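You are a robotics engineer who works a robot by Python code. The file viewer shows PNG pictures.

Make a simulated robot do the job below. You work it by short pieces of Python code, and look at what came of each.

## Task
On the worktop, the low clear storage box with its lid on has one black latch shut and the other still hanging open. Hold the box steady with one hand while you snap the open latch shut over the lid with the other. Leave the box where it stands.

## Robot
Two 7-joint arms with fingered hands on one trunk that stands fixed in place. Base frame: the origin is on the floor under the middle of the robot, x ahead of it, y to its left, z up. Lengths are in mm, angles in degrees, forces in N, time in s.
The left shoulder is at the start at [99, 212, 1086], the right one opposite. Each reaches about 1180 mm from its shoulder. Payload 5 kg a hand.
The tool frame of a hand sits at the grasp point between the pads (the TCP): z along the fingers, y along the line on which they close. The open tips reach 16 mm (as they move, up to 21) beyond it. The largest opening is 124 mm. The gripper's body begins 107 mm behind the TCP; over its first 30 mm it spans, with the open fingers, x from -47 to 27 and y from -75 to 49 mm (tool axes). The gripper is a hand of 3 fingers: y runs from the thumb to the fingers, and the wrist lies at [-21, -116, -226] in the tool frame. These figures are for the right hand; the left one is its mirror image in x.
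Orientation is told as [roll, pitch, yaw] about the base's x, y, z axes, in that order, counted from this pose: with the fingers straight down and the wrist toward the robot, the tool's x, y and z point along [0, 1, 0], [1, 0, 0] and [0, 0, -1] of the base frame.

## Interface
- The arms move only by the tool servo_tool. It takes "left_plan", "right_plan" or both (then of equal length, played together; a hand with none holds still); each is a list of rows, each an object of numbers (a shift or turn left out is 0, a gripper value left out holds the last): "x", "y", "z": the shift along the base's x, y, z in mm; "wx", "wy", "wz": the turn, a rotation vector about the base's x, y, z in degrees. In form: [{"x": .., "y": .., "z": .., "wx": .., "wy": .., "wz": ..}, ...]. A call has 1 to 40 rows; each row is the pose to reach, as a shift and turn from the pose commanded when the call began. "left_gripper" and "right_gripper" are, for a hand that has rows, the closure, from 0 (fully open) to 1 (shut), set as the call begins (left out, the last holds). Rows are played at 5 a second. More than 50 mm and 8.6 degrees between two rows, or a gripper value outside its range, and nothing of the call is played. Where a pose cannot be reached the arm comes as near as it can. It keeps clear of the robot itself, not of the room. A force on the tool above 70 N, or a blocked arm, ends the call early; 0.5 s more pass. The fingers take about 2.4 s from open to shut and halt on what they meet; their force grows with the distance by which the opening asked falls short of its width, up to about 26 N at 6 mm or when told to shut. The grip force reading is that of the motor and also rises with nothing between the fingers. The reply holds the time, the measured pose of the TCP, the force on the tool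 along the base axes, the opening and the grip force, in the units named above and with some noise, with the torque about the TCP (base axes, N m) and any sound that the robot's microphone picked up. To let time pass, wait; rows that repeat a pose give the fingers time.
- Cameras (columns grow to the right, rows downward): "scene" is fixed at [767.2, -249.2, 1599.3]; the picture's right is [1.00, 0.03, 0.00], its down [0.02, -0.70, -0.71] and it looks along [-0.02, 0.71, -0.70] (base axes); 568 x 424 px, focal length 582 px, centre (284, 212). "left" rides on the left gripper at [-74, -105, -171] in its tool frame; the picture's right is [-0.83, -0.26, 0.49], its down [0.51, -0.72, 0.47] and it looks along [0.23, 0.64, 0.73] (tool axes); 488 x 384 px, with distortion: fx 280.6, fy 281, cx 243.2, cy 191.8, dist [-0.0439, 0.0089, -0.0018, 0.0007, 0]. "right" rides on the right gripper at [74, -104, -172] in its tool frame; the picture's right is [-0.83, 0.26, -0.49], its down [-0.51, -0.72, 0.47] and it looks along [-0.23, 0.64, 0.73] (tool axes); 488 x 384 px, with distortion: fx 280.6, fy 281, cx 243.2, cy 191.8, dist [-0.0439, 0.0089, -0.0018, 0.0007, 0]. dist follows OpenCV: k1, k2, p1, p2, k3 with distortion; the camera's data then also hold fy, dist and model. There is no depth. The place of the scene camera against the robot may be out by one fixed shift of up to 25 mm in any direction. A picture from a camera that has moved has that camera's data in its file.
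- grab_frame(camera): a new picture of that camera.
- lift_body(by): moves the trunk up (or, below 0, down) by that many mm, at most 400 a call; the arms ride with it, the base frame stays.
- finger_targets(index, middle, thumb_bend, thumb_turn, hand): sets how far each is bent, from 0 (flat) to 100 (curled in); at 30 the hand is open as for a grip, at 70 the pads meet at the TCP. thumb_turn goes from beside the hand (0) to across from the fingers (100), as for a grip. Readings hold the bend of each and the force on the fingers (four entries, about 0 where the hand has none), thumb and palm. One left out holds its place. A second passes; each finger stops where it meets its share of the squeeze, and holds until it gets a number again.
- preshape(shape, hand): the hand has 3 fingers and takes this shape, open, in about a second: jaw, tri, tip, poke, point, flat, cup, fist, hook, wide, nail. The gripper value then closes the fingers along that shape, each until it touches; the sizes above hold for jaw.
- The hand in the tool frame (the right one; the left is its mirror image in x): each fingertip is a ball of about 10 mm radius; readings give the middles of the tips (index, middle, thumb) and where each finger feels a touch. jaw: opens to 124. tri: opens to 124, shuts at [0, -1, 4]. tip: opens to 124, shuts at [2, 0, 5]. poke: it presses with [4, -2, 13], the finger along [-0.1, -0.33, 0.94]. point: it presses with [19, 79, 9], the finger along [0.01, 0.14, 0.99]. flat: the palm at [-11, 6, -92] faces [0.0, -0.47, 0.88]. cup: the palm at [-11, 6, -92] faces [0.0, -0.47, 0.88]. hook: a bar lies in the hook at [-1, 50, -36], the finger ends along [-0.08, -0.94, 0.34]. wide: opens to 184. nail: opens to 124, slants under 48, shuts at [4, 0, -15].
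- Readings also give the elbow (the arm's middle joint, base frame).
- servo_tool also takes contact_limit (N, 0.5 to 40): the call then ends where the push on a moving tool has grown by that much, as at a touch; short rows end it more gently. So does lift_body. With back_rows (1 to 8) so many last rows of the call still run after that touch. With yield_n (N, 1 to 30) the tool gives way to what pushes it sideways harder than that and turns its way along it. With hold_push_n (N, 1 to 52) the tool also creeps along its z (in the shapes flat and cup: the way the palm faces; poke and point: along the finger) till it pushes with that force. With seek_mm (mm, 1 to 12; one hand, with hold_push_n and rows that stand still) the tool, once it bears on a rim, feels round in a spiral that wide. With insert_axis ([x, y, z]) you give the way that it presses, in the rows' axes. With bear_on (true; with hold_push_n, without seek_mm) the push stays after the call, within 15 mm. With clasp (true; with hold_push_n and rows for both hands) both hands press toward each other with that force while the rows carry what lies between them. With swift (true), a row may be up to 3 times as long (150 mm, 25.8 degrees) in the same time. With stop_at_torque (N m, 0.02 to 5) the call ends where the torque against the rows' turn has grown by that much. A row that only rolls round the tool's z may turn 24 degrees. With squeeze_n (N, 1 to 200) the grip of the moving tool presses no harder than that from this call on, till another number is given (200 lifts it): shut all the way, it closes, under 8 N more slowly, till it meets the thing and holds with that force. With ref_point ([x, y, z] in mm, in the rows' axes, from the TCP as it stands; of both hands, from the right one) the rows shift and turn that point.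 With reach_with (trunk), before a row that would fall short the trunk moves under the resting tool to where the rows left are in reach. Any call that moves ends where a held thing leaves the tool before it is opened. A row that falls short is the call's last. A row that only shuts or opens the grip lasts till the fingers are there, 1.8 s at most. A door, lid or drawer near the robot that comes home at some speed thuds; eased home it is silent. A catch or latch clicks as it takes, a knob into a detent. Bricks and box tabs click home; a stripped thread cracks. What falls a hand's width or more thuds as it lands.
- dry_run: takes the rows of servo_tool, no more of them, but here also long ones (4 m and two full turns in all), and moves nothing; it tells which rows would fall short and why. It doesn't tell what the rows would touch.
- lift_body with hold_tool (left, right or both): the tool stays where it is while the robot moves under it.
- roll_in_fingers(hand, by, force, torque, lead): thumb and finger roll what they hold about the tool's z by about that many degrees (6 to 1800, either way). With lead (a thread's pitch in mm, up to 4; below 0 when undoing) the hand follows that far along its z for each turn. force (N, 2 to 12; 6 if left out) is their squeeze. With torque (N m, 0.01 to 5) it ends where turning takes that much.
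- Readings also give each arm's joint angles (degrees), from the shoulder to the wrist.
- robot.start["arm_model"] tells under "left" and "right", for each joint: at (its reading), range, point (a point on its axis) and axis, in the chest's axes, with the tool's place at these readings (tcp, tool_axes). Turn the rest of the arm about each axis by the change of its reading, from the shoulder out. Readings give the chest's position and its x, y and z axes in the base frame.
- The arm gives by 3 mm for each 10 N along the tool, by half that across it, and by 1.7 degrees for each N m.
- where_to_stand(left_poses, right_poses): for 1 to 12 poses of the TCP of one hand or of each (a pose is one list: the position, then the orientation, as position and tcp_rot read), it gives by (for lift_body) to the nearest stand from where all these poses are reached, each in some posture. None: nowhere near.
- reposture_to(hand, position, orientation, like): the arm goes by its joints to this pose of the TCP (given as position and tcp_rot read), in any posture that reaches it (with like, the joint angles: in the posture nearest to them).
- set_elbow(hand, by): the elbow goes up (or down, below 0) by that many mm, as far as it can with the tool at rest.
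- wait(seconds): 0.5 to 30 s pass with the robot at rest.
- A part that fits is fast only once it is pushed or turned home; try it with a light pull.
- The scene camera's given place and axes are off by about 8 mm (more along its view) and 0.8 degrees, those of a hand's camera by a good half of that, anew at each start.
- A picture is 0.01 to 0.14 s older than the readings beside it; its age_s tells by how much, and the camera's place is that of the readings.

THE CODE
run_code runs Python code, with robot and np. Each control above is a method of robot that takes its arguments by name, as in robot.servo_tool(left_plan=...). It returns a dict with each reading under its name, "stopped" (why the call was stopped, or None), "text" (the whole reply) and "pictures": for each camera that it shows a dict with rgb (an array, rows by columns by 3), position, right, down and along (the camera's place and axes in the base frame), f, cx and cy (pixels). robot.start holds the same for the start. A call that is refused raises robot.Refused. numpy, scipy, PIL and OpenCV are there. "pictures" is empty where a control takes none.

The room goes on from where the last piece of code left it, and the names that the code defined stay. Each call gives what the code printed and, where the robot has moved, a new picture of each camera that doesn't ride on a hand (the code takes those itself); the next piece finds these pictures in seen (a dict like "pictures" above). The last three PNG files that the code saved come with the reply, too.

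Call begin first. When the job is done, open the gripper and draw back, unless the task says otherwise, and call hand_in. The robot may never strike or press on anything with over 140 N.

Request:
begin()

```text
The code runs in /workdir/runs/start0.
clock: 0.0
left_position: [466.4, 514.6, 1167.0]
left_tcp_rot: [0.0, 0.0, 0.0]
left_ft_force: [-0.2, 0.2, 0.1]
left_wrist_torque: [0.01, 0.0, -0.04]
left_width: 123.9
left_finger_force: 0.1
left_shape: jaw
left_bend: [30.0, 30.0, 30.0, 97.0]
left_finger forces: [0.0, 0.1, 0.0, 0.1, 0.0, 0.0]
left_fingertips: [[-9.1, 71.1, 3.6], [16.3, 71.5, 4.8], [0.2, -71.6, 1.6]]
left_joint angles: [33.6, 82.1, 56.6, 121.8, 93.6, -107.4, 26.3]
left_elbow: [117.8, 688.2, 1051.2]
right_position: [665.8, -12.4, 1135.4]
right_tcp_rot: [0.1, 0.0, 0.0]
right_ft_force: [0.0, 0.1, 0.6]
right_wrist_torque: [0.0, -0.01, -0.01]
right_width: 123.4
right_finger_force: 0.1
right_shape: jaw
right_bend: [30.0, 30.0, 30.0, 97.0]
right_finger forces: [0.1, 0.1, 0.0, 0.0, 0.0, 0.1]
right_fingertips: [[9.0, 70.6, 4.3], [-16.0, 72.5, 5.6], [0.2, -71.6, 1.8]]
right_joint angles: [136.3, 31.7, -65.0, 114.9, -107.2, 108.0, -104.6]
right_elbow: [516.2, -434.4, 1177.1]
trunk travel left (down, up): [-275.0, 288.0]
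chest position: [83.1, -0.2, 1098.3]
chest axes: [[0.8074, 0.0003, -0.59], [-0.0004, 1.0, 0.0], [0.59, 0.0002, 0.8074]]
at 0 s; pictures: scene
```

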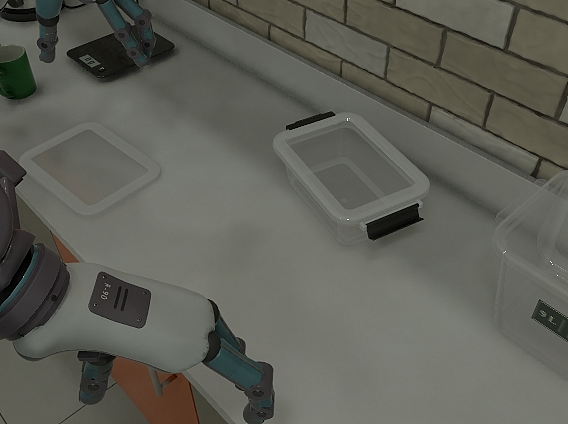

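```python
from PIL import Image
import numpy as np
print(robot.start.keys())
sc=robot.start['pictures']['scene']
print({k:v for k,v in sc.items() if k!='rgb'})
def save(p,name,crop=None,scale=2,gain=1.0):
    im=Image.fromarray(np.clip(p['rgb'].astype(float)*gain,0,255).astype(np.uint8))
    if crop: im=im.crop(crop)
    im=im.resize((int(im.width*scale),int(im.height*scale)),Image.BICUBIC)
    im.save(name)
save(sc,'sc.png',(250,90,450,270),5,1.6)
L=robot.grab_frame(camera='left')['pictures']['left']
R=robot.grab_frame(camera='right')['pictures']['right']
save(L,'l.png',gain=1.3);save(R,'r.png',gain=1.3)
print({k:v for k,v in L.items() if k!='rgb'})
print({k:v for k,v in R.items() if k!='rgb'})
print(robot.start['arm_model'])
```

```text
dict_keys(['stopped', 'text', 'clock', 'left_position', 'left_tcp_rot', 'left_ft_force', 'left_wrist_torque', 'left_width', 'left_finger_force', 'left_shape', 'left_bend', 'left_finger forces', 'left_fingertips', 'left_joint angles', 'left_elbow', 'right_position', 'right_tcp_rot', 'right_ft_force', 'right_wrist_torque', 'right_width', 'right_finger_force', 'right_shape', 'right_bend', 'right_finger forces', 'right_fingertips', 'right_joint angles', 'right_elbow', 'trunk travel left (down, up)', 'chest position', 'chest axes', 'pictures', 'arm_model'])
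{'position': array([ 767.2, -249.2, 1599.3]), 'right': array([0.9994, 0.0339, 0.    ]), 'down': array([ 0.0237, -0.6988, -0.7149]), 'along': array([-0.0243,  0.7145, -0.6992]), 'f': 582.5, 'cx': 284.0, 'cy': 212.0, 'age_s': 0.078}
{'position': array([ 361.3,  439.7, 1340.1]), 'right': array([-0.2612, -0.83  , -0.4927]), 'down': array([-0.7217,  0.5069, -0.4714]), 'along': array([ 0.6411,  0.2325, -0.7315]), 'f': 280.6, 'cx': 243.2, 'cy': 191.8, 'fy': 281.0, 'dist': array([-0.0439,  0.0089, -0.0018,  0.0007,  0.    ]), 'model': 'radial', 'age_s': 0.046}
{'position': array([ 562.3,   61.6, 1305.5]), 'right': array([ 0.2611, -0.8296,  0.4936]), 'down': array([-0.7207, -0.5077, -0.4722]), 'along': array([ 0.6423, -0.2324, -0.7304]), 'f': 280.6, 'cx': 243.2, 'cy': 191.8, 'fy': 281.0, 'dist': array([-0.0439,  0.0089, -0.0018,  0.0007,  0.    ]), 'model': 'radial', 'age_s': 0.047}
{'left': {'at': [33.57, 82.06, 56.59, 121.75, 93.6, -107.43, 26.34], 'range': [[-66.0, 170.0], [-23.0, 147.0], [-147.0, 147.0], [2.0, 144.0], [-164.0, 164.0], [-115.0, 115.0], [-172.0, 172.0]], 'point': [[20.0, 127.9, 0.0], [20.0, 211.7, 0.0], [31.0, 353.9, -16.5], [56.6, 689.7, -19.4], [53.5, 662.3, 123.8], [41.8, 535.2, 395.6], [94.5, 535.3, 379.7]], 'axis': [[0.0, -1.0, 0.0], [0.8332, 0.0, 0.553], [-0.0764, -0.9904, 0.1151], [0.9971, -0.0761, 0.0072], [0.0388, 0.4231, -0.9052], [-0.1283, -0.8963, -0.4245], [-0.9571, -0.0003, 0.2898]], 'slides': [False, False, False, False, False, False, False], 'tcp': [268.4, 514.0, 281.8], 'tool_axes': [[-0.0003, 1.0, -0.0002], [0.8074, 0.0004, 0.59], [0.59, 0.0, -0.8074]]}, 'right': {'at': [136.33, 31.67, -65.01, 114.86, -107.19, 107.96, -104.59], 'range': [[-66.0, 170.0], [-23.0, 147.0], [-147.0, 147.0], [2.0, 144.0], [-164.0, 164.0], [-115.0, 115.0], [-172.0, 172.0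]], 'point': [[20.0, -128.0, 0.0], [20.0, -211.7, 0.0], [104.3, -287.1, 88.3], [301.9, -435.2, 317.3], [289.5, -310.6, 392.0], [221.6, -34.1, 487.5], [274.2, -34.1, 471.6]], 'axis': [[0.0, -1.0, 0.0], [0.7233, 0.0, -0.6905], [0.5876, -0.5251, 0.6156], [-0.8088, -0.3595, 0.4654], [-0.2261, 0.9206, 0.3182], [-0.2796, 0.2516, -0.9266], [0.9574, 0.0001, -0.2888]], 'slides': [False, False, False, False, False, False, False], 'tcp': [448.2, -12.8, 374.0], 'tool_axes': [[-0.0002, 1.0, -0.0003], [0.8068, 0.0004, 0.5908], [0.5908, -0.0001, -0.8068]]}}
at 0 s; pictures: sc.png, l.png, r.png
```

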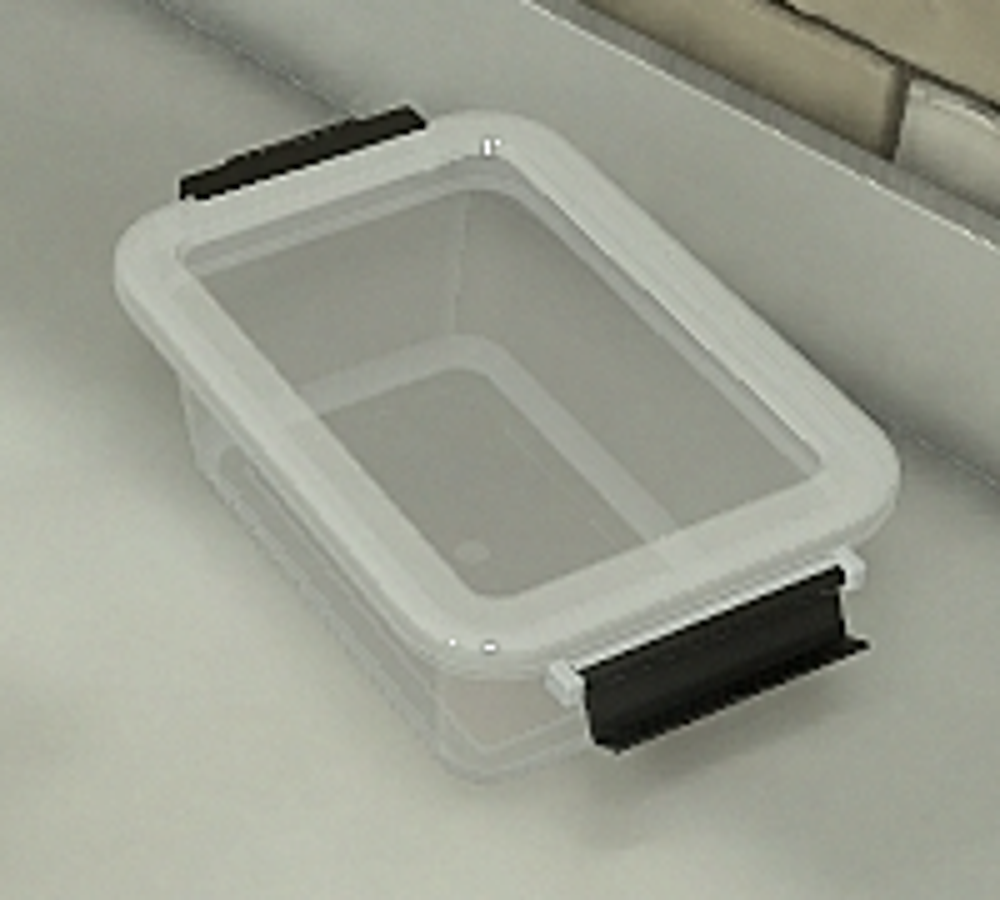

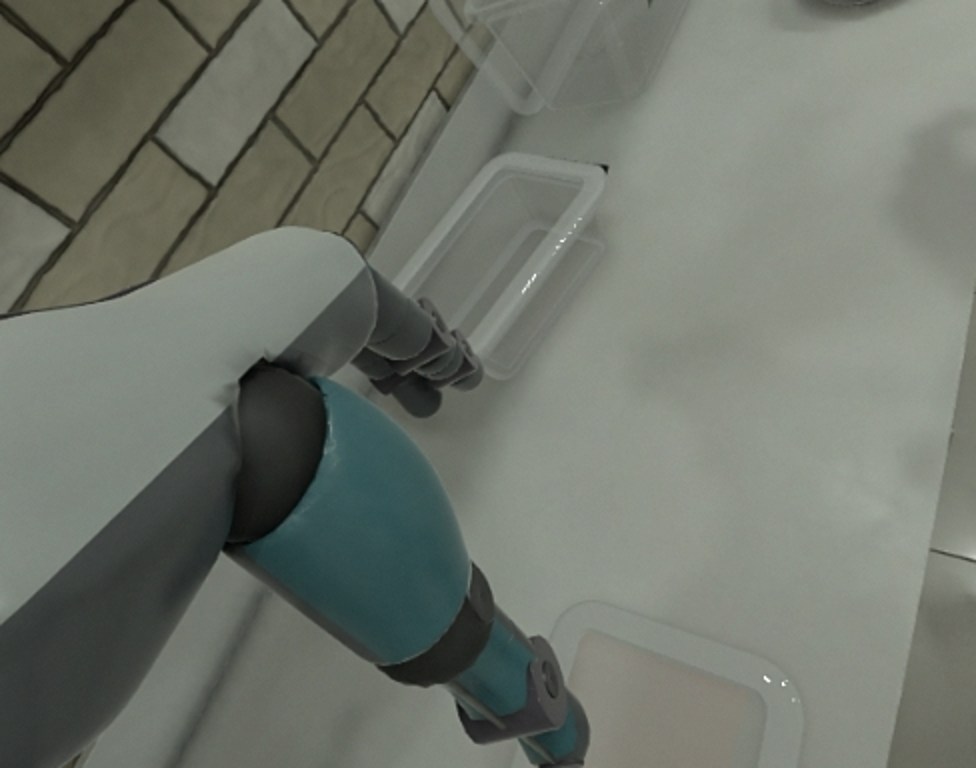

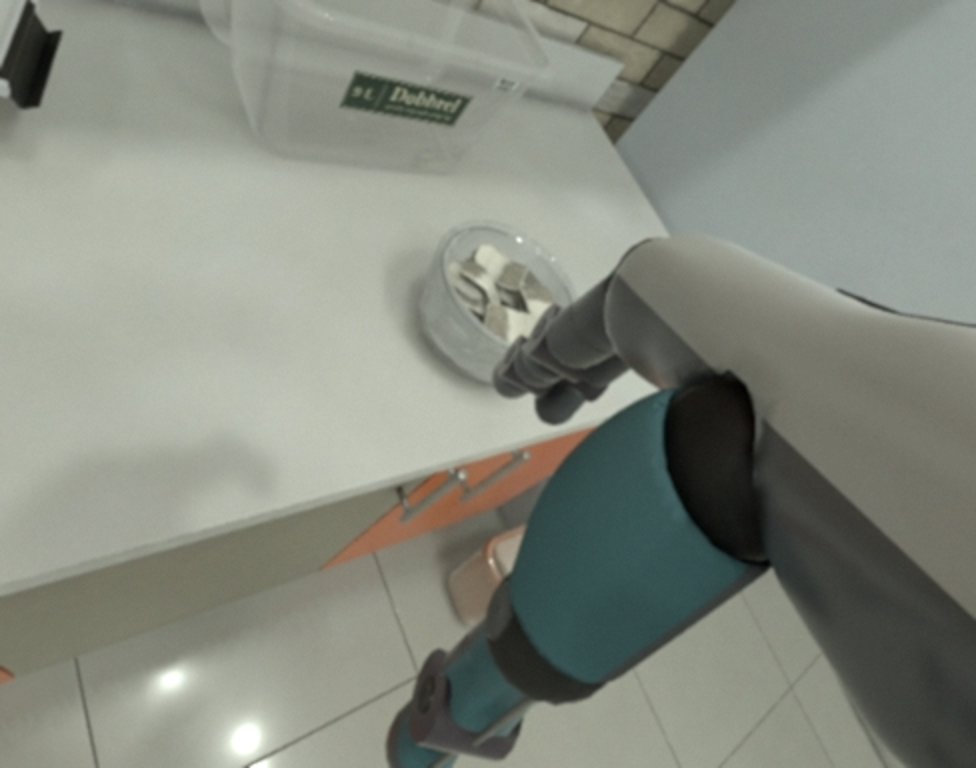

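```python
import cv2
from scipy.spatial.transform import Rotation as Rot
def ray(p,u,v):
    if 'dist' in p:
        K=np.array([[p['f'],0,p['cx']],[0,p['fy'],p['cy']],[0,0,1.]])
        xy=cv2.undistortPoints(np.array([[[u,v]]],float),K,np.array(p['dist'],float))[0,0]
    else: xy=np.array([(u-p['cx'])/p['f'],(v-p['cy'])/p['f']])
    d=np.array(p['along'])+xy[0]*np.array(p['right'])+xy[1]*np.array(p['down'])
    return np.array(p['position'],float),d/np.linalg.norm(d)
def proj(p,X):
    X=np.atleast_2d(X)-np.array(p['position'])
    c=np.stack([X@p['right'],X@p['down'],X@p['along']],1)
    if 'dist' in p:
        K=np.array([[p['f'],0,p['cx']],[0,p['fy'],p['cy']],[0,0,1.]])
        return cv2.projectPoints(c,np.zeros(3),np.zeros(3),K,np.array(p['dist'],float))[0][:,0]
    return np.stack([c[:,0]/c[:,2]*p['f']+p['cx'],c[:,1]/c[:,2]*p['f']+p['cy']],1)
def tri(*obs):
    A=np.zeros((3,3));b=np.zeros(3);rs=[]
    for p,u,v in obs:
        o,d=ray(p,u,v);M=np.eye(3)-np.outer(d,d);A+=M;b+=M@o;rs.append((o,M))
    X=np.linalg.solve(A,b)
    return X.round(1),[round(float(np.linalg.norm(M@(X-o))),1) for o,M in rs]
def onz(p,u,v,z):
    o,d=ray(p,u,v);return (o+d*(z-o[2])/d[2]).round(1)
print(tri((sc,423.6,219),(R,31,16)))
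print(tri((sc,373.6,240.4),(R,20,53.5)))
print(tri((sc,373.6,240.4),(R,20,53.5),(L,304.5,83.5)))
save(L,'l.png',(180,50,330,210),6,1.5)
save(R,'r.png',(0,0,100,100),8,1.3)
```

```text
(array([962.9, 396.5, 950.3]), [6.5, 6.5])
(array([881.2, 349.6, 949.7]), [5.9, 5.9])
(array([881.9, 351.9, 946.2]), [6.6, 5.4, 1.9])
at 0 s; pictures: l.png, r.png
```

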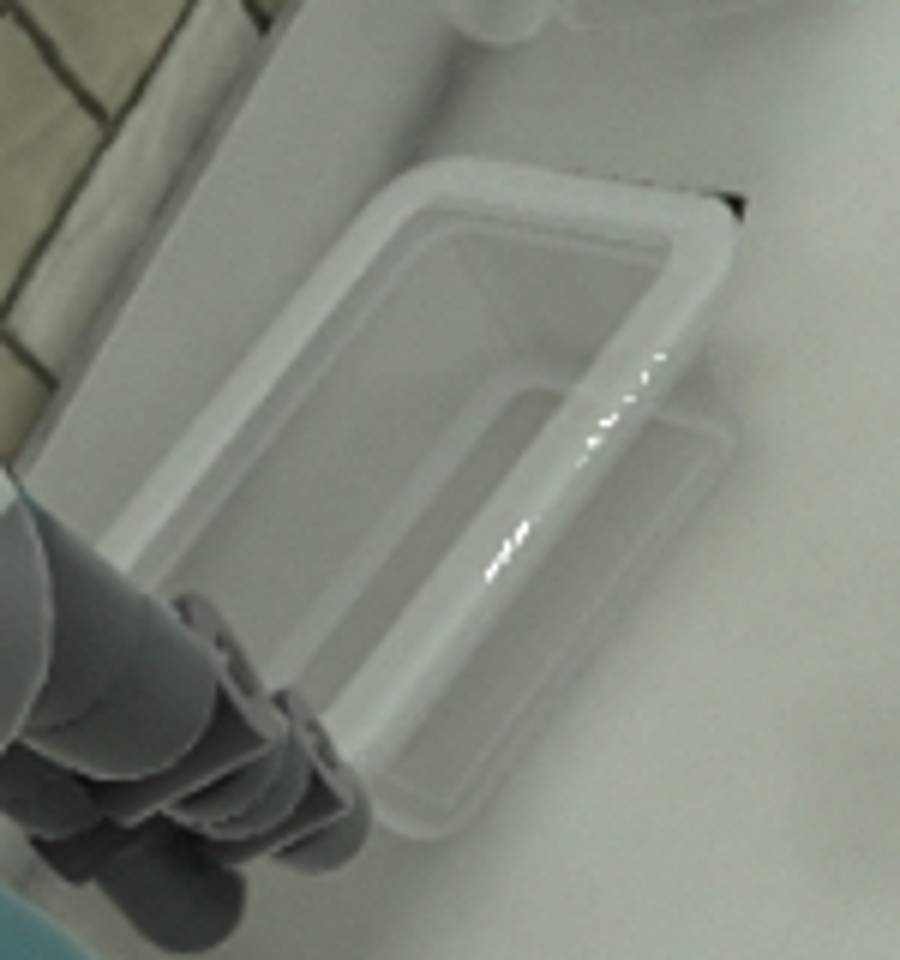

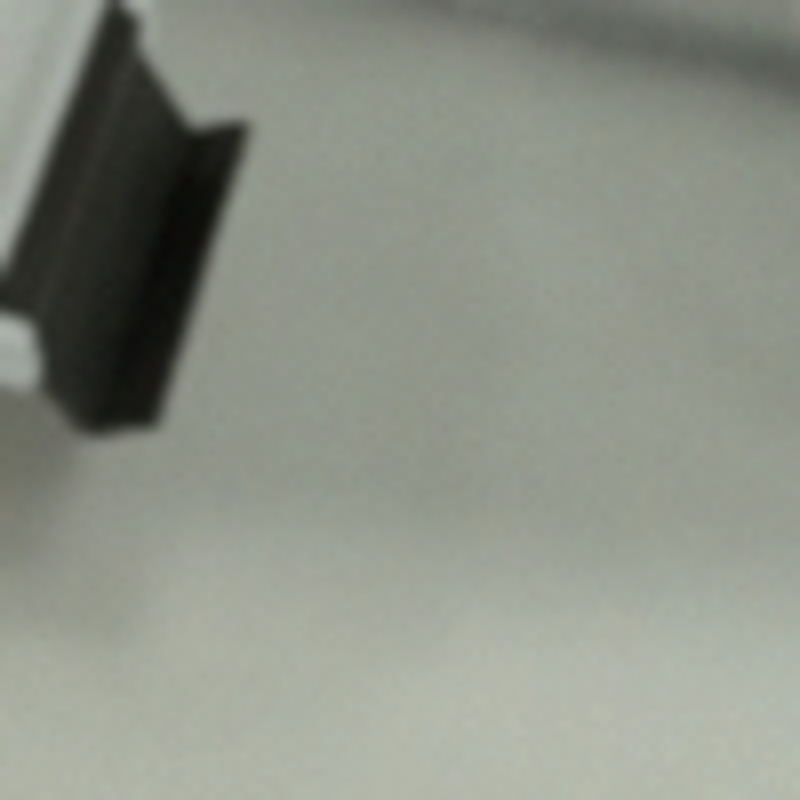

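```python
R0=np.array([[0,1,0],[1,0,0],[0,0,-1.]]).T
def Rm(rpy): return Rot.from_euler('xyz',rpy,degrees=True).as_matrix()@R0
def rpy(M): return Rot.from_matrix(M@R0.T).as_euler('xyz',degrees=True)
cmd={h:[np.array(robot.start[h+'_position'],float),Rm(robot.start[h+'_tcp_rot'])] for h in('left','right')}
last=robot.start
def rows_to(h,P,M,step=35,astep=7,hold=0):
    p0,M0=cmd[h];d=np.array(P,float)-p0;w=Rot.from_matrix(M@M0.T).as_rotvec(degrees=True)
    n=max(1,int(np.ceil(max(np.linalg.norm(d)/step,np.linalg.norm(w)/astep))))
    rows=[dict(zip(['x','y','z','wx','wy','wz'],map(float,np.r_[d,w]*(i+1)/n))) for i in range(n)]
    return rows+[rows[-1]]*hold
def brief(r,h):
    print(h,'stop:',r['stopped'],'pos',r[h+'_position'],'rot',r[h+'_tcp_rot'],'F',r[h+'_ft_force'],'T',r[h+'_wrist_torque'],'ff',r[h+'_finger forces'],'elbow',r[h+'_elbow'])
    for l in r['text'].split('\n'):
        if any(k in l.lower() for k in('sound','click','short','heard','thud')): print('  >>',l)
def go(h,P,M=None,step=35,astep=7,hold=0,**kw):
    global last
    if M is None: M=cmd[h][1]
    rows=rows_to(h,P,M,step,astep,hold)
    r=robot.servo_tool(**{h+'_plan':rows},**kw);last=r
    if r['stopped'] or 'hold_push_n' in kw or np.linalg.norm(np.array(r[h+'_position'])-P)>8: cmd[h]=[np.array(r[h+'_position'],float),Rm(r[h+'_tcp_rot'])]
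    else: cmd[h]=[np.array(P,float),M]
    brief(r,h);return r
def dry(h,P,M):
    print(robot.dry_run(**{h+'_plan':rows_to(h,P,M)})['text'])
def grab(c): return robot.grab_frame(camera=c)['pictures'][c]
for u,v in [(0,190),(90,272),(245,420),(497,215),(495,325),(568,375),(568,172),(200,0),(568,235)]:
    print((u,v),onz(sc,u,v,900),onz(sc,u,v,1050))
dry('right',[790,200,1130],Rm([0,0,55]))
```

```text
(0, 190) [234.1 504.4 900. ] [ 348.4  342.7 1050. ]
(90, 272) [446.2 322.  900. ] [ 515.1  199.5 1050. ]
(245, 420) [706.6  89.8 900. ] [ 719.6   17.1 1050. ]
(497, 215) [1106.7  470.4  900. ] [1033.9  316.1 1050. ]
(495, 325) [1052.9  244.2  900. ] [ 991.6  138.4 1050. ]
(568, 375) [1132.4  167.2  900. ] [1054.    77.9 1050. ]
(568, 172) [1263.4  588.8  900. ] [1157.  409. 1050.]
(200, 0) [ 485.2 1286.2  900. ] [ 545.7  956.9 1050. ]
(568, 235) [1213.2  427.   900. ] [1117.5  282.  1050. ]
every row is in reach
right fingertips at the last pose, as now bent (base frame): [[823.0, 263.0, 1126.0], [844.0, 249.0, 1125.0], [748.0, 141.0, 1128.0]]
at 0 s; pictures: scene
```

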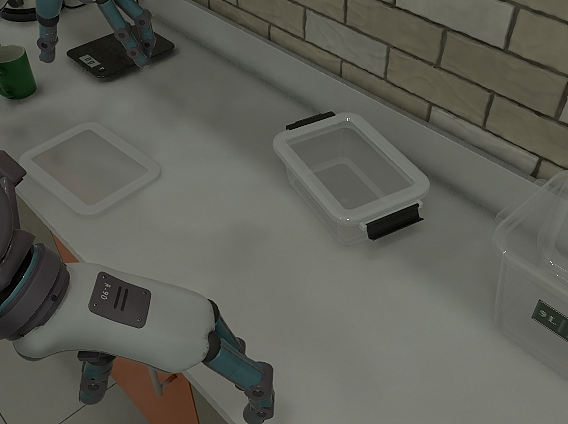

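```python
r=go('right',[800,200,1110],Rm([0,0,40]))
R1=grab('right');save(R1,'r.png',gain=1.2)
print(r['right_joint angles'])
```

```text
right stop: None pos [799.5, 198.9, 1109.1] rot [-0.1, 0.2, 39.9] F [-0.7, 0.2, 0.2] T [0.02, -0.03, 0.0] ff [0.0, 0.1, 0.0, 0.0, 0.1, 0.0] elbow [565.5, -271.9, 1173.5]
[134.2, 11.3, -71.6, 81.4, -103.7, 79.3, -149.3]
at 2 s; pictures: scene, r.png
```

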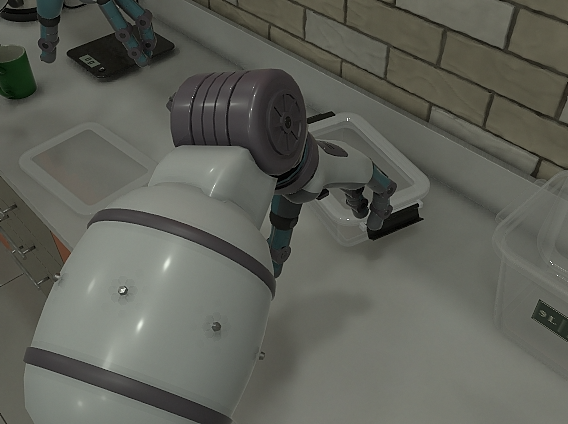

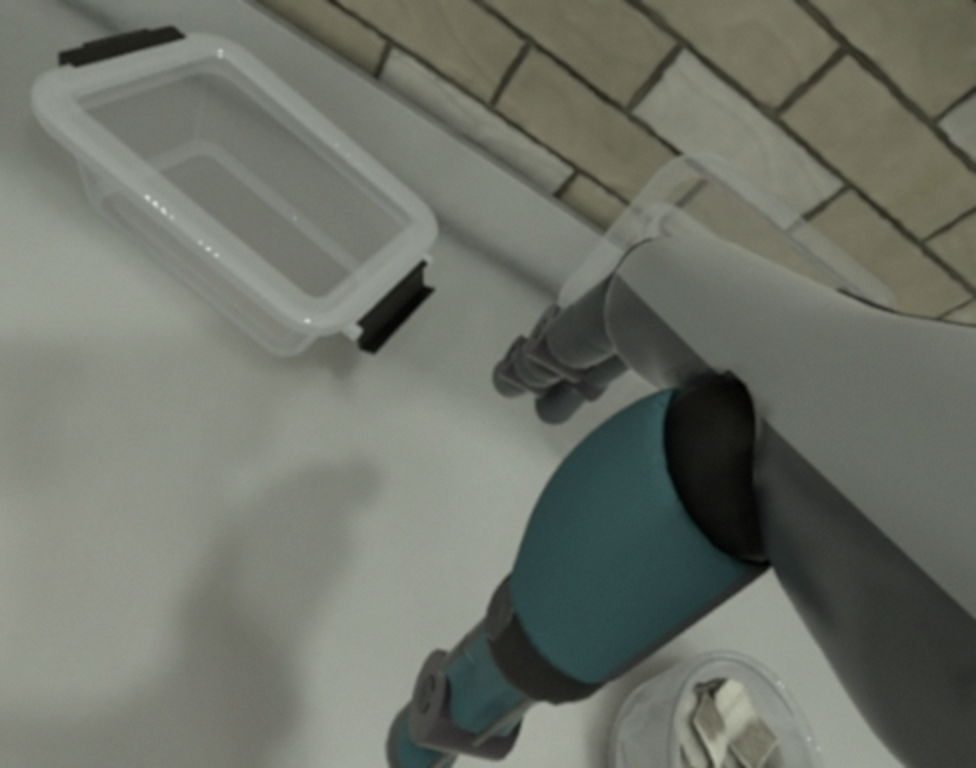

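```python
save(R1,'r1.png',(0,0,240,200),4,1.4)
r=robot.preshape(shape='poke',hand='right');print(r['text'])
dry('right',[830,250,1040],Rm([0,-25,35]))
```

```text
clock: 3.7
left_position: [466.4, 514.4, 1167.1]
left_tcp_rot: [0.0, 0.0, 0.0]
left_ft_force: [-0.3, -0.4, 1.0]
left_wrist_torque: [0.03, 0.0, 0.0]
left_width: 123.9
left_finger_force: 0.0
left_shape: jaw
left_bend: [30.0, 30.0, 30.0, 97.0]
left_finger forces: [0.0, 0.1, 0.0, 0.1, 0.0, 0.0]
left_fingertips: [[-9.1, 71.1, 3.6], [16.3, 71.5, 4.8], [0.2, -71.6, 1.6]]
left_joint angles: [33.1, 81.2, 56.2, 122.3, 92.9, -107.3, 26.2]
left_elbow: [114.1, 686.0, 1050.5]
right_position: [799.7, 199.7, 1111.0]
right_tcp_rot: [-0.1, 0.0, 39.9]
right_ft_force: [0.4, -0.5, 0.1]
right_wrist_torque: [0.0, 0.02, 0.0]
right_width: 0.0
right_finger_force: 0.1
right_shape: poke
right_bend: [65.0, 92.0, 100.0, 93.0]
right_finger forces: [0.0, 0.0, 0.0, 0.0, 0.1, 0.0]
right_fingertips: [[2.4, 8.1, 5.7], [-12.8, -3.2, -55.4], [13.9, -2.3, -44.0]]
right_joint angles: [134.1, 11.3, -71.5, 81.5, -103.8, 79.2, -149.2]
right_elbow: [565.5, -271.9, 1173.5]
trunk travel left (down, up): [-283.0, 280.0]
chest position: [81.6, 0.5, 1106.0]
chest axes: [[0.8114, 0.0001, -0.5845], [0.0, 1.0, 0.0001], [0.5845, -0.0001, 0.8114]]
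every row is in reach
right fingertips at the last pose, as now bent (base frame): [[836.0, 258.0, 1038.0], [815.0, 224.0, 1088.0], [805.0, 249.0, 1079.0]]
at 4 s; pictures: scene, r1.png
```

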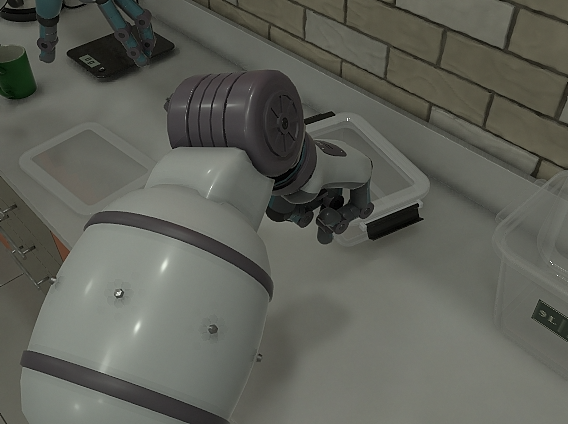

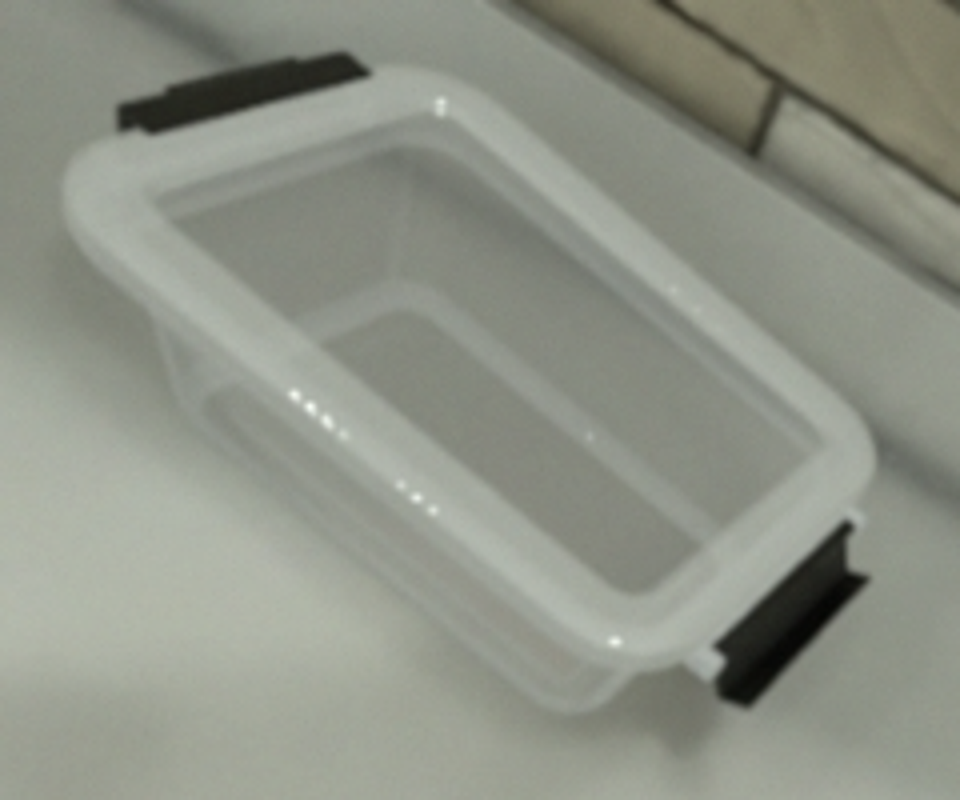

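```python
r=go('right',[860,260,1030],Rm([0,-25,35]))
R2=grab('right');save(R2,'r.png',gain=1.2)
print(r['right_joint angles'],R2['position'])
```

```text
right stop: None pos [856.8, 260.2, 1027.0] rot [0.0, -24.7, 34.9] F [0.7, 1.0, -0.6] T [0.01, -0.02, 0.0] ff [0.0, 0.0, 0.0, 0.0, 0.1, 0.1] elbow [571.3, -281.3, 1085.7]
[123.8, 12.5, -76.5, 89.7, -136.1, 57.9, -129.9] [ 678.   227.9 1138.3]
at 5 s; pictures: scene, r.png
```

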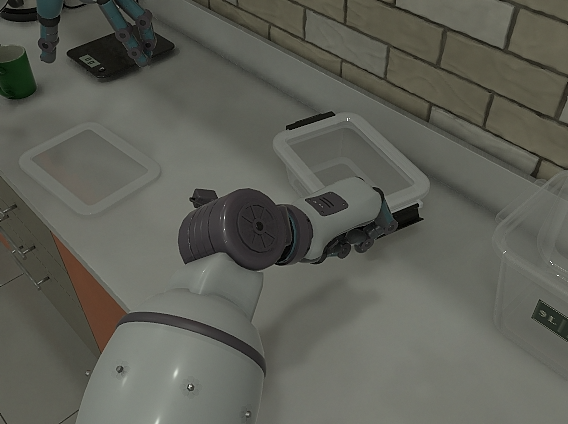

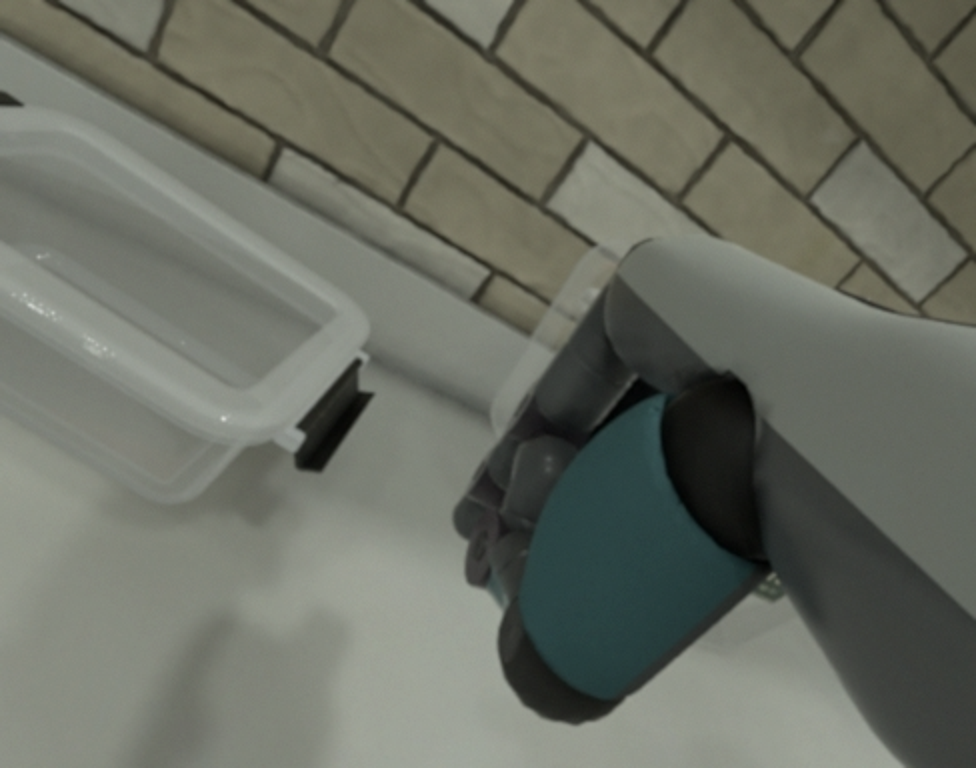

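```python
r=robot.wait(seconds=0.5);brief(r,'right')
R2=grab('right')
save(R2,'r2.png',(110,150,210,250),9,1.5)
save(R1,'r1.png',(140,100,240,200),9,1.5)
```

```text
right stop: None pos [857.3, 260.6, 1029.0] rot [-0.2, -25.0, 34.9] F [0.7, -0.5, -0.6] T [0.02, 0.04, 0.03] ff [0.1, 0.1, 0.0, 0.0, 0.1, 0.0] elbow [571.3, -281.3, 1085.7]
at 6 s; pictures: scene, r2.png, r1.png
```

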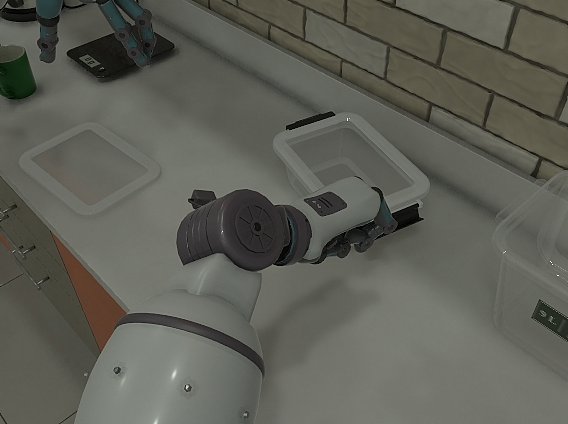

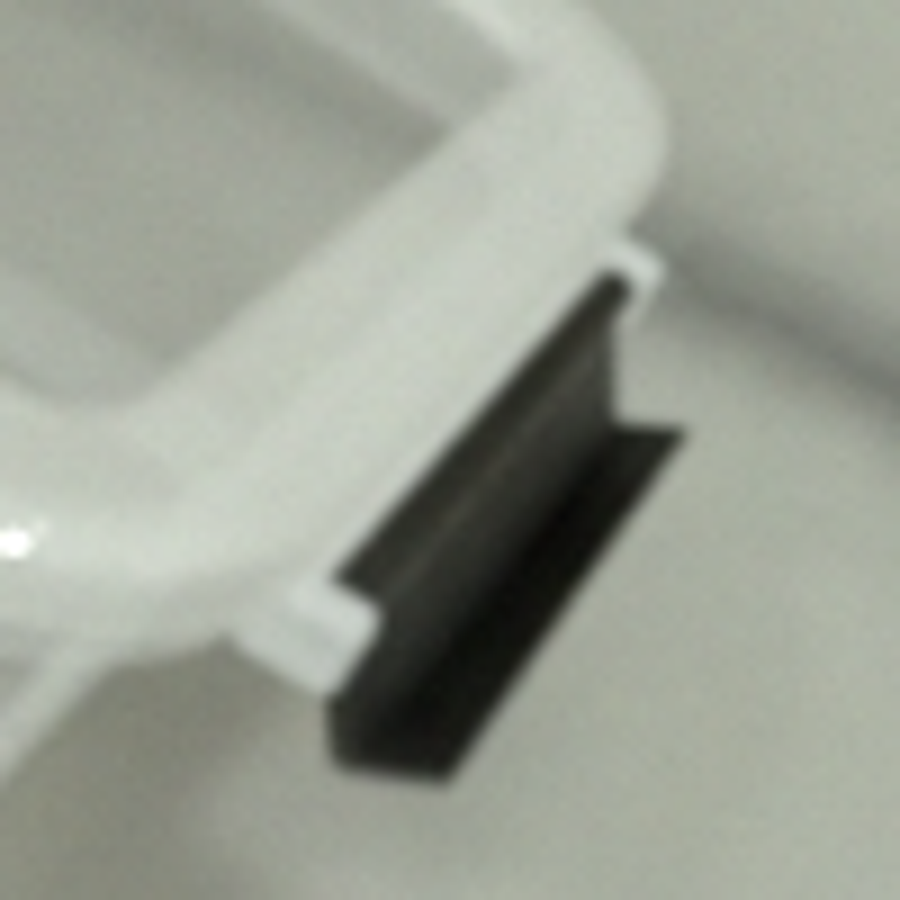

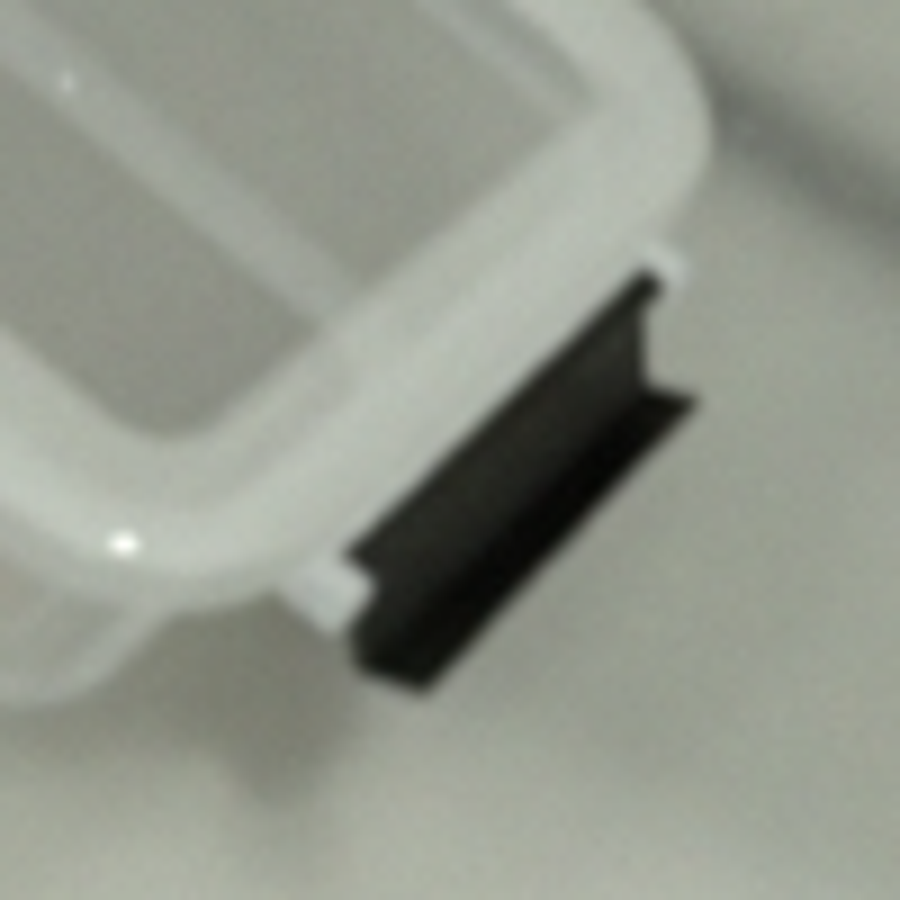

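```python
def c(p,ox,oy,s,x,y): return (p,ox+x/s-0.5,oy+y/s-0.5)
a2=lambda x,y:c(R2,110,150,9,x,y)
a1=lambda x,y:c(R1,140,100,9,x,y)
a0=lambda x,y:c(R,0,0,8,x,y)
s0=lambda x,y:c(sc,250,90,5,x,y)
b1=lambda x,y:c(R1,0,0,4,x,y)
l0=lambda x,y:c(L,180,50,6,x,y)
F={'tipfar':[a2(688,430),a1(700,400),a0(252,120),s0(870,645)],
'tipnear':[a2(450,786),a1(425,695),a0(158,428),s0(618,753)],
'cornnear':[a2(335,768),a1(358,670),a0(85,435),s0(592,738)],
'innerfar':[a2(615,425),a1(648,385),a0(192,130),s0(845,635)],
'hingefar':[a2(610,268),a1(645,268),s0(838,566)],
'hingenear':[a2(335,578),a1(347,552),a0(0,295),s0(578,673)],
}
for k,o in F.items():
    print(k,tri(*o),tri(*o[:-1]))
print('closed near',tri(b1(148,133),s0(192,200)),'far',tri(b1(370,72),s0(427,124)))
print('bottom mark',tri(b1(560,712),s0(475,780)))
```

```text
tipfar (array([960.7, 391.4, 951. ]), [5.2, 5.1, 1.4, 10.4]) (array([964.6, 392.1, 944.6]), [2.0, 2.7, 2.5])
tipnear (array([877.7, 343.9, 951.4]), [4.8, 4.3, 2.0, 9.7]) (array([879.3, 343.6, 946.2]), [1.8, 2.6, 2.1])
cornnear (array([871. , 353.2, 946.8]), [5.4, 4.6, 2.2, 10.3]) (array([874. , 354.1, 939.4]), [2.1, 2.8, 2.2])
innerfar (array([954.6, 399.1, 946.5]), [5.6, 5.2, 1.9, 11.3]) (array([959.1, 400.2, 939. ]), [1.8, 2.9, 2.6])
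hingefar (array([951.7, 412.2, 965.6]), [5.6, 5.5, 9.9]) (array([960.7, 415.7, 953.7]), [1.8, 1.8])
hingenear (array([866.5, 362.7, 968.2]), [5.2, 4.1, 0.8, 7.9]) (array([868.2, 362.8, 963.7]), [2.9, 2.3, 3.0])
closed near (array([ 745.8,  554.5, 1002.8]), [4.8, 4.8]) far (array([828.6, 614.7, 992.8]), [5.7, 5.7])
bottom mark (array([838.7, 382.9, 902.1]), [6.3, 6.3])
at 6 s; pictures: none, as the robot has not moved
```

```python
def Mside(psi,t,roll=0):
    zh=np.array([np.cos(np.radians(psi)),np.sin(np.radians(psi)),0]);Z=np.array([0,0,1.]);t=np.radians(t)
    z=zh*np.cos(t)-Z*np.sin(t);x=Z*np.cos(t)+zh*np.sin(t);y=np.cross(z,x)
    return Rot.from_rotvec(z*np.radians(roll)).as_matrix()@np.stack([x,y,z],1)
MS=Mside(75,28);print(rpy(MS))
dry('right',[890,290,1050],MS)
dry('right',[920,370,930],MS)
dry('left',[840,495,1060],Rm([0,0,0]))
print(robot.where_to_stand(left_poses=[[840,495,1000,0,0,0]],right_poses=[[920,370,930,*rpy(MS)],[920,370,985,*rpy(MS)]])['text'])
```

```text
[ 62.   0. -15.]
every row is in reach
right fingertips at the last pose, as now bent (base frame): [[892.0, 295.0, 1052.0], [871.0, 236.0, 1066.0], [875.0, 252.0, 1082.0]]
every row is in reach
right fingertips at the last pose, as now bent (base frame): [[922.0, 375.0, 932.0], [901.0, 316.0, 946.0], [905.0, 332.0, 962.0]]
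every row is in reach
left fingertips at the last pose, as now bent (base frame): [[910.0, 485.0, 1056.0], [910.0, 510.0, 1055.0], [767.0, 494.0, 1058.0]]
by: -200.0
at 6 s; pictures: scene
```

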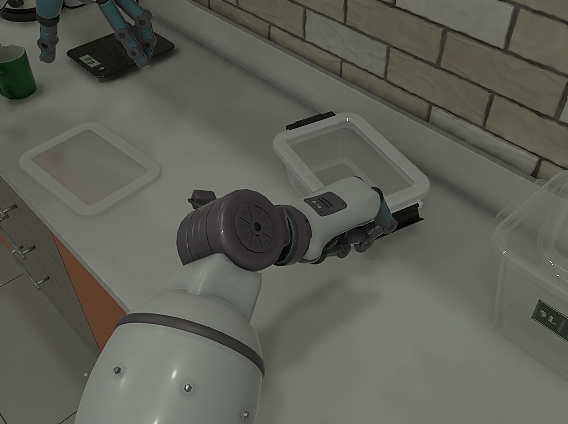

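```python
print(robot.where_to_stand(left_poses=[[840,495,1000,0,0,0]])['text'])
print(robot.where_to_stand(right_poses=[[920,370,930,*rpy(MS)]])['text'])
print(robot.where_to_stand(right_poses=[[920,370,985,*rpy(MS)]])['text'])
dry('left',[840,495,980],Rm([0,0,0]))
dry('right',[900,400,985],MS)
```

```text
by: 0.0
by: -200.0
by: -100.0
every row is in reach
left fingertips at the last pose, as now bent (base frame): [[910.0, 485.0, 976.0], [910.0, 510.0, 975.0], [767.0, 494.0, 978.0]]
every row is in reach
right fingertips at the last pose, as now bent (base frame): [[902.0, 405.0, 987.0], [881.0, 346.0, 1001.0], [885.0, 362.0, 1017.0]]
at 6 s; pictures: scene
```

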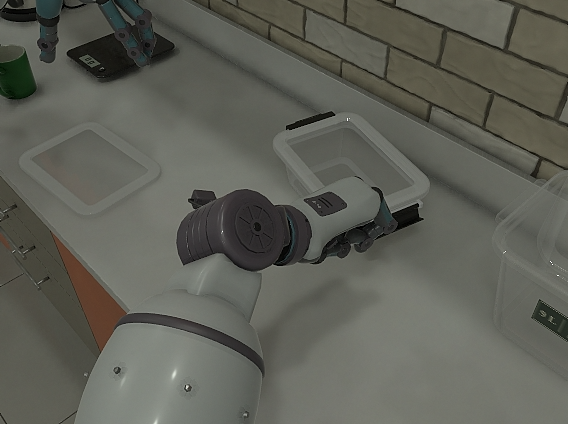

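```python
r=go('right',[890,290,1050],MS,hold=2)
R3=grab('right');save(R3,'r.png',gain=1.2)
print(r['right_joint angles'],R3['position'])
```

```text
right stop: None pos [889.9, 291.0, 1049.2] rot [62.0, -0.2, -15.2] F [0.1, -0.6, 0.9] T [-0.05, 0.0, -0.01] ff [0.0, 0.0, 0.1, 0.0, 0.0, 0.1] elbow [560.6, -268.8, 989.6]
[111.1, 10.5, -65.4, 88.6, -148.9, 56.3, -64.5] [ 757.8  204.9 1193.2]
at 8 s; pictures: scene, r.png
```

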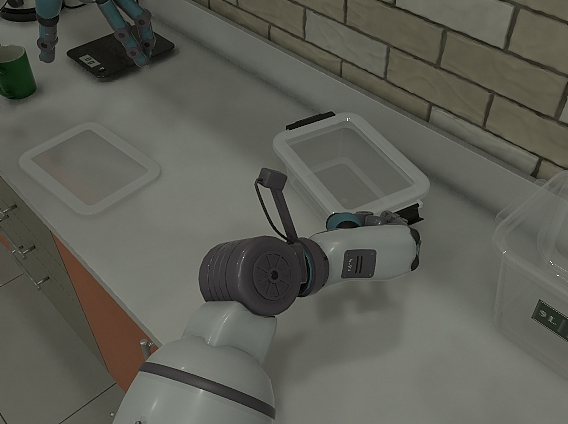

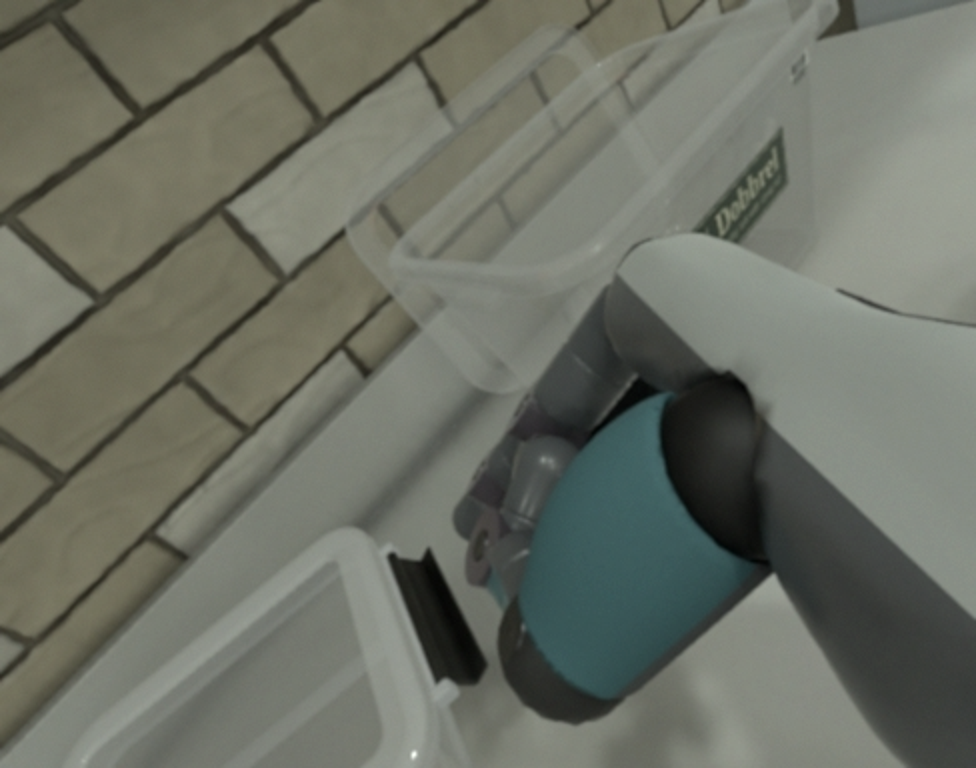

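```python
save(R3,'r3.png',(160,255,260,355),9,1.5)
r=go('left',[760,500,1130],Rm([0,0,0]),hold=2)
L1=grab('left');save(L1,'l.png',gain=1.3)
print(r['left_joint angles'])
```

```text
left stop: None pos [760.9, 500.0, 1128.5] rot [0.0, 0.0, 0.1] F [0.4, 0.3, -0.2] T [0.0, -0.01, 0.0] ff [0.0, 0.0, 0.1, 0.0, 0.0, 0.1] elbow [227.5, 637.6, 1275.0]
[7.8, 114.5, 41.2, 93.9, 99.3, -63.9, 21.9]
at 11 s; pictures: scene, r3.png, l.png
```

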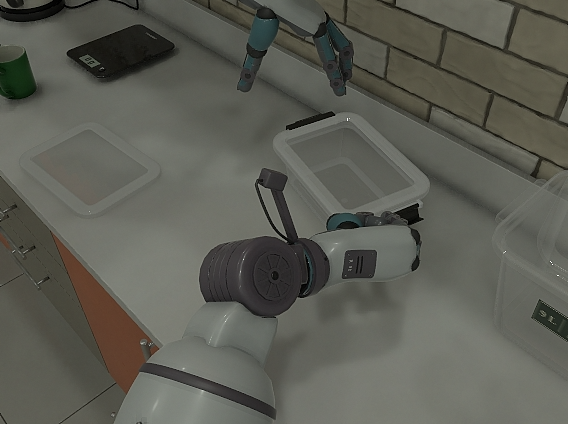

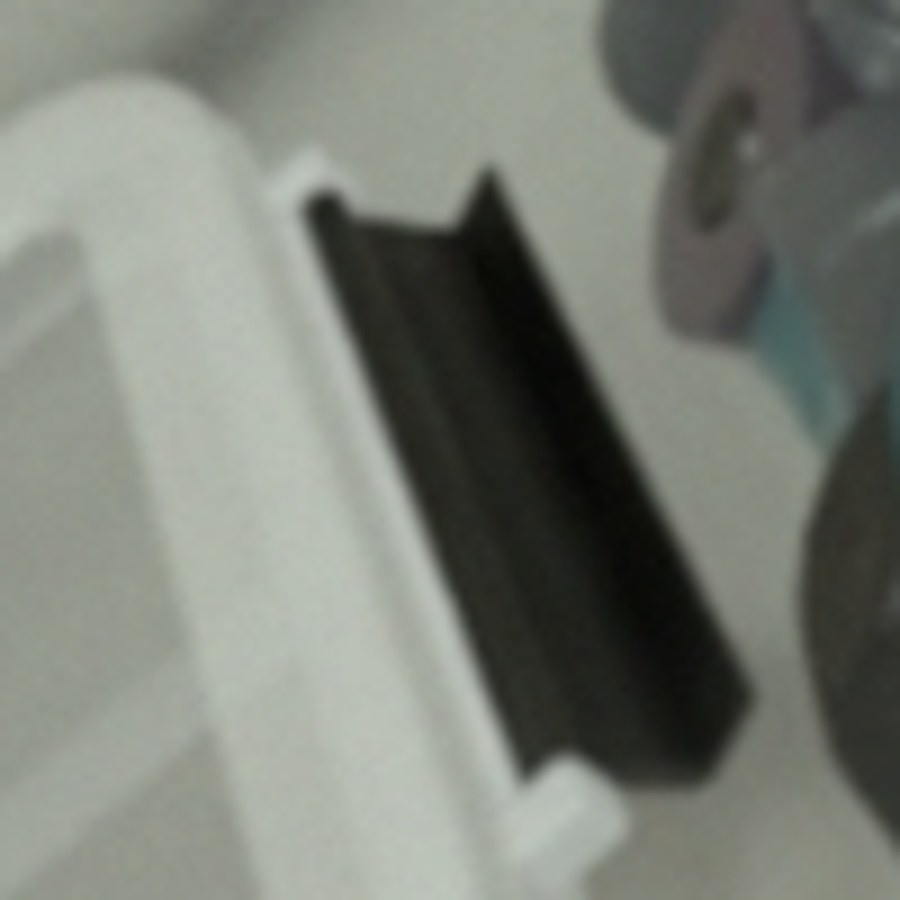

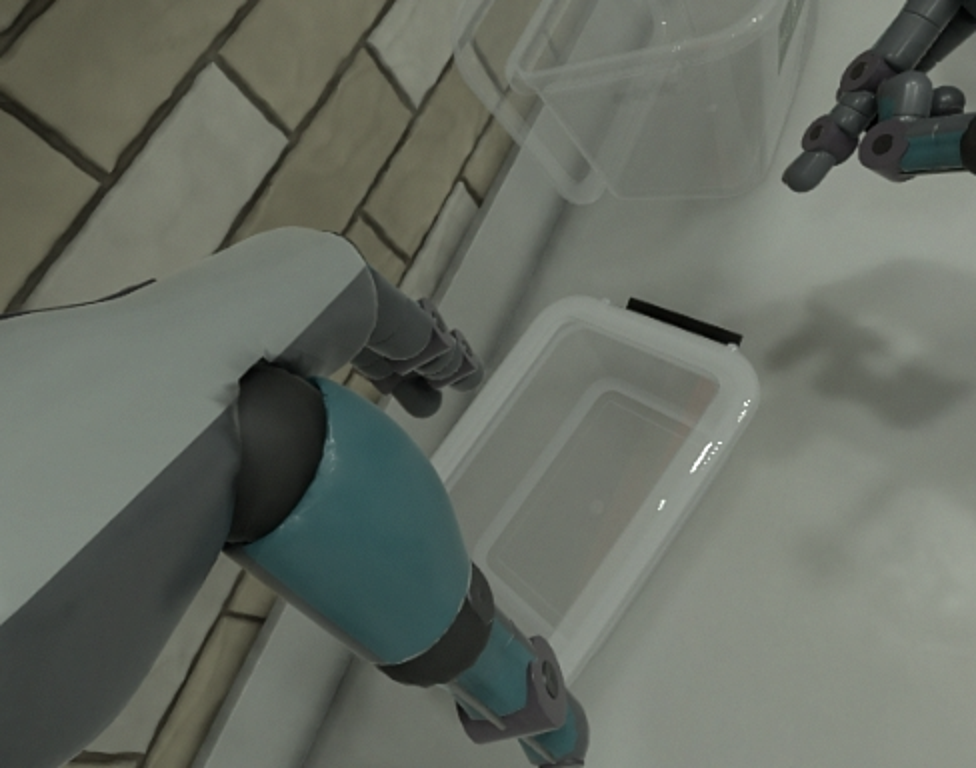

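```python
from scipy.optimize import least_squares
a3=lambda x,y:c(R3,160,255,9,x,y)
l1=lambda x,y:c(L1,0,0,2,x,y)
F['tipfar']+= [a3(494,162),l1(630,297)]
F['tipnear']+=[a3(757,697),l1(742,335),l0(746,198)]
F['cornnear']+=[a3(708,786)]
F['innerfar']+=[a3(455,230)]
F['hingefar']+=[a3(312,195)]
F['hingenear']+=[a3(525,782)]
F['cl_near']=[b1(148,133),s0(192,200)]
F['cl_far']=[b1(370,72),s0(427,124)]
F['mark']=[l1(597,508),s0(472,552)]
def tips(r,h): return np.array(r[h+'_position'])+np.array(r[h+'_fingertips'])@Rm(r[h+'_tcp_rot']).T
print(tips(last,'right'),tips(last,'left'))
print('R tip in L1',proj(L1,tips(last,'right'))*2+1)
print('R tip in R3',proj(R3,tips(last,'right'))*2+1)
print('L tips in L1',proj(L1,tips(last,'left'))*2+1)
S1=seen['scene']
print('L tips in scene',proj(S1,tips(last,'left')))
r_L1=last
save(S1,'s.png',(220,0,380,110),6,1.5)
save(L1,'l.png',(290,60,440,190),6,1.5)
save(R3,'r.png',(200,200,290,300),8,1.5)
```

```text
[[ 892.43750268  295.99910694 1050.31963666]
 [ 871.39917439  237.14511488 1063.95365152]
 [ 875.6488906   253.87704692 1080.35585753]] [[ 832.0157742   491.02410671 1124.9       ]
 [ 832.87196508  516.12563927 1122.9       ]
 [ 689.29975999  500.07503418 1126.9       ]]
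R tip in L1 [[796.20395742 171.09374063]
 [932.09314981 101.22781345]
 [894.06962016  89.79751229]]
R tip in R3 [[481.99755828 494.48985898]
 [624.36636905 467.65647726]
 [549.69212888 441.9012159 ]]
L tips in L1 [[457.25743558 363.36638969]
 [415.30782413 391.83324398]
 [537.88821151 711.15649132]]
L tips in scene [[344.94133436  92.25813387]
 [344.73317483  84.21968784]
 [248.78146036  85.95868145]]
at 11 s; pictures: s.png, l.png, r.png
```

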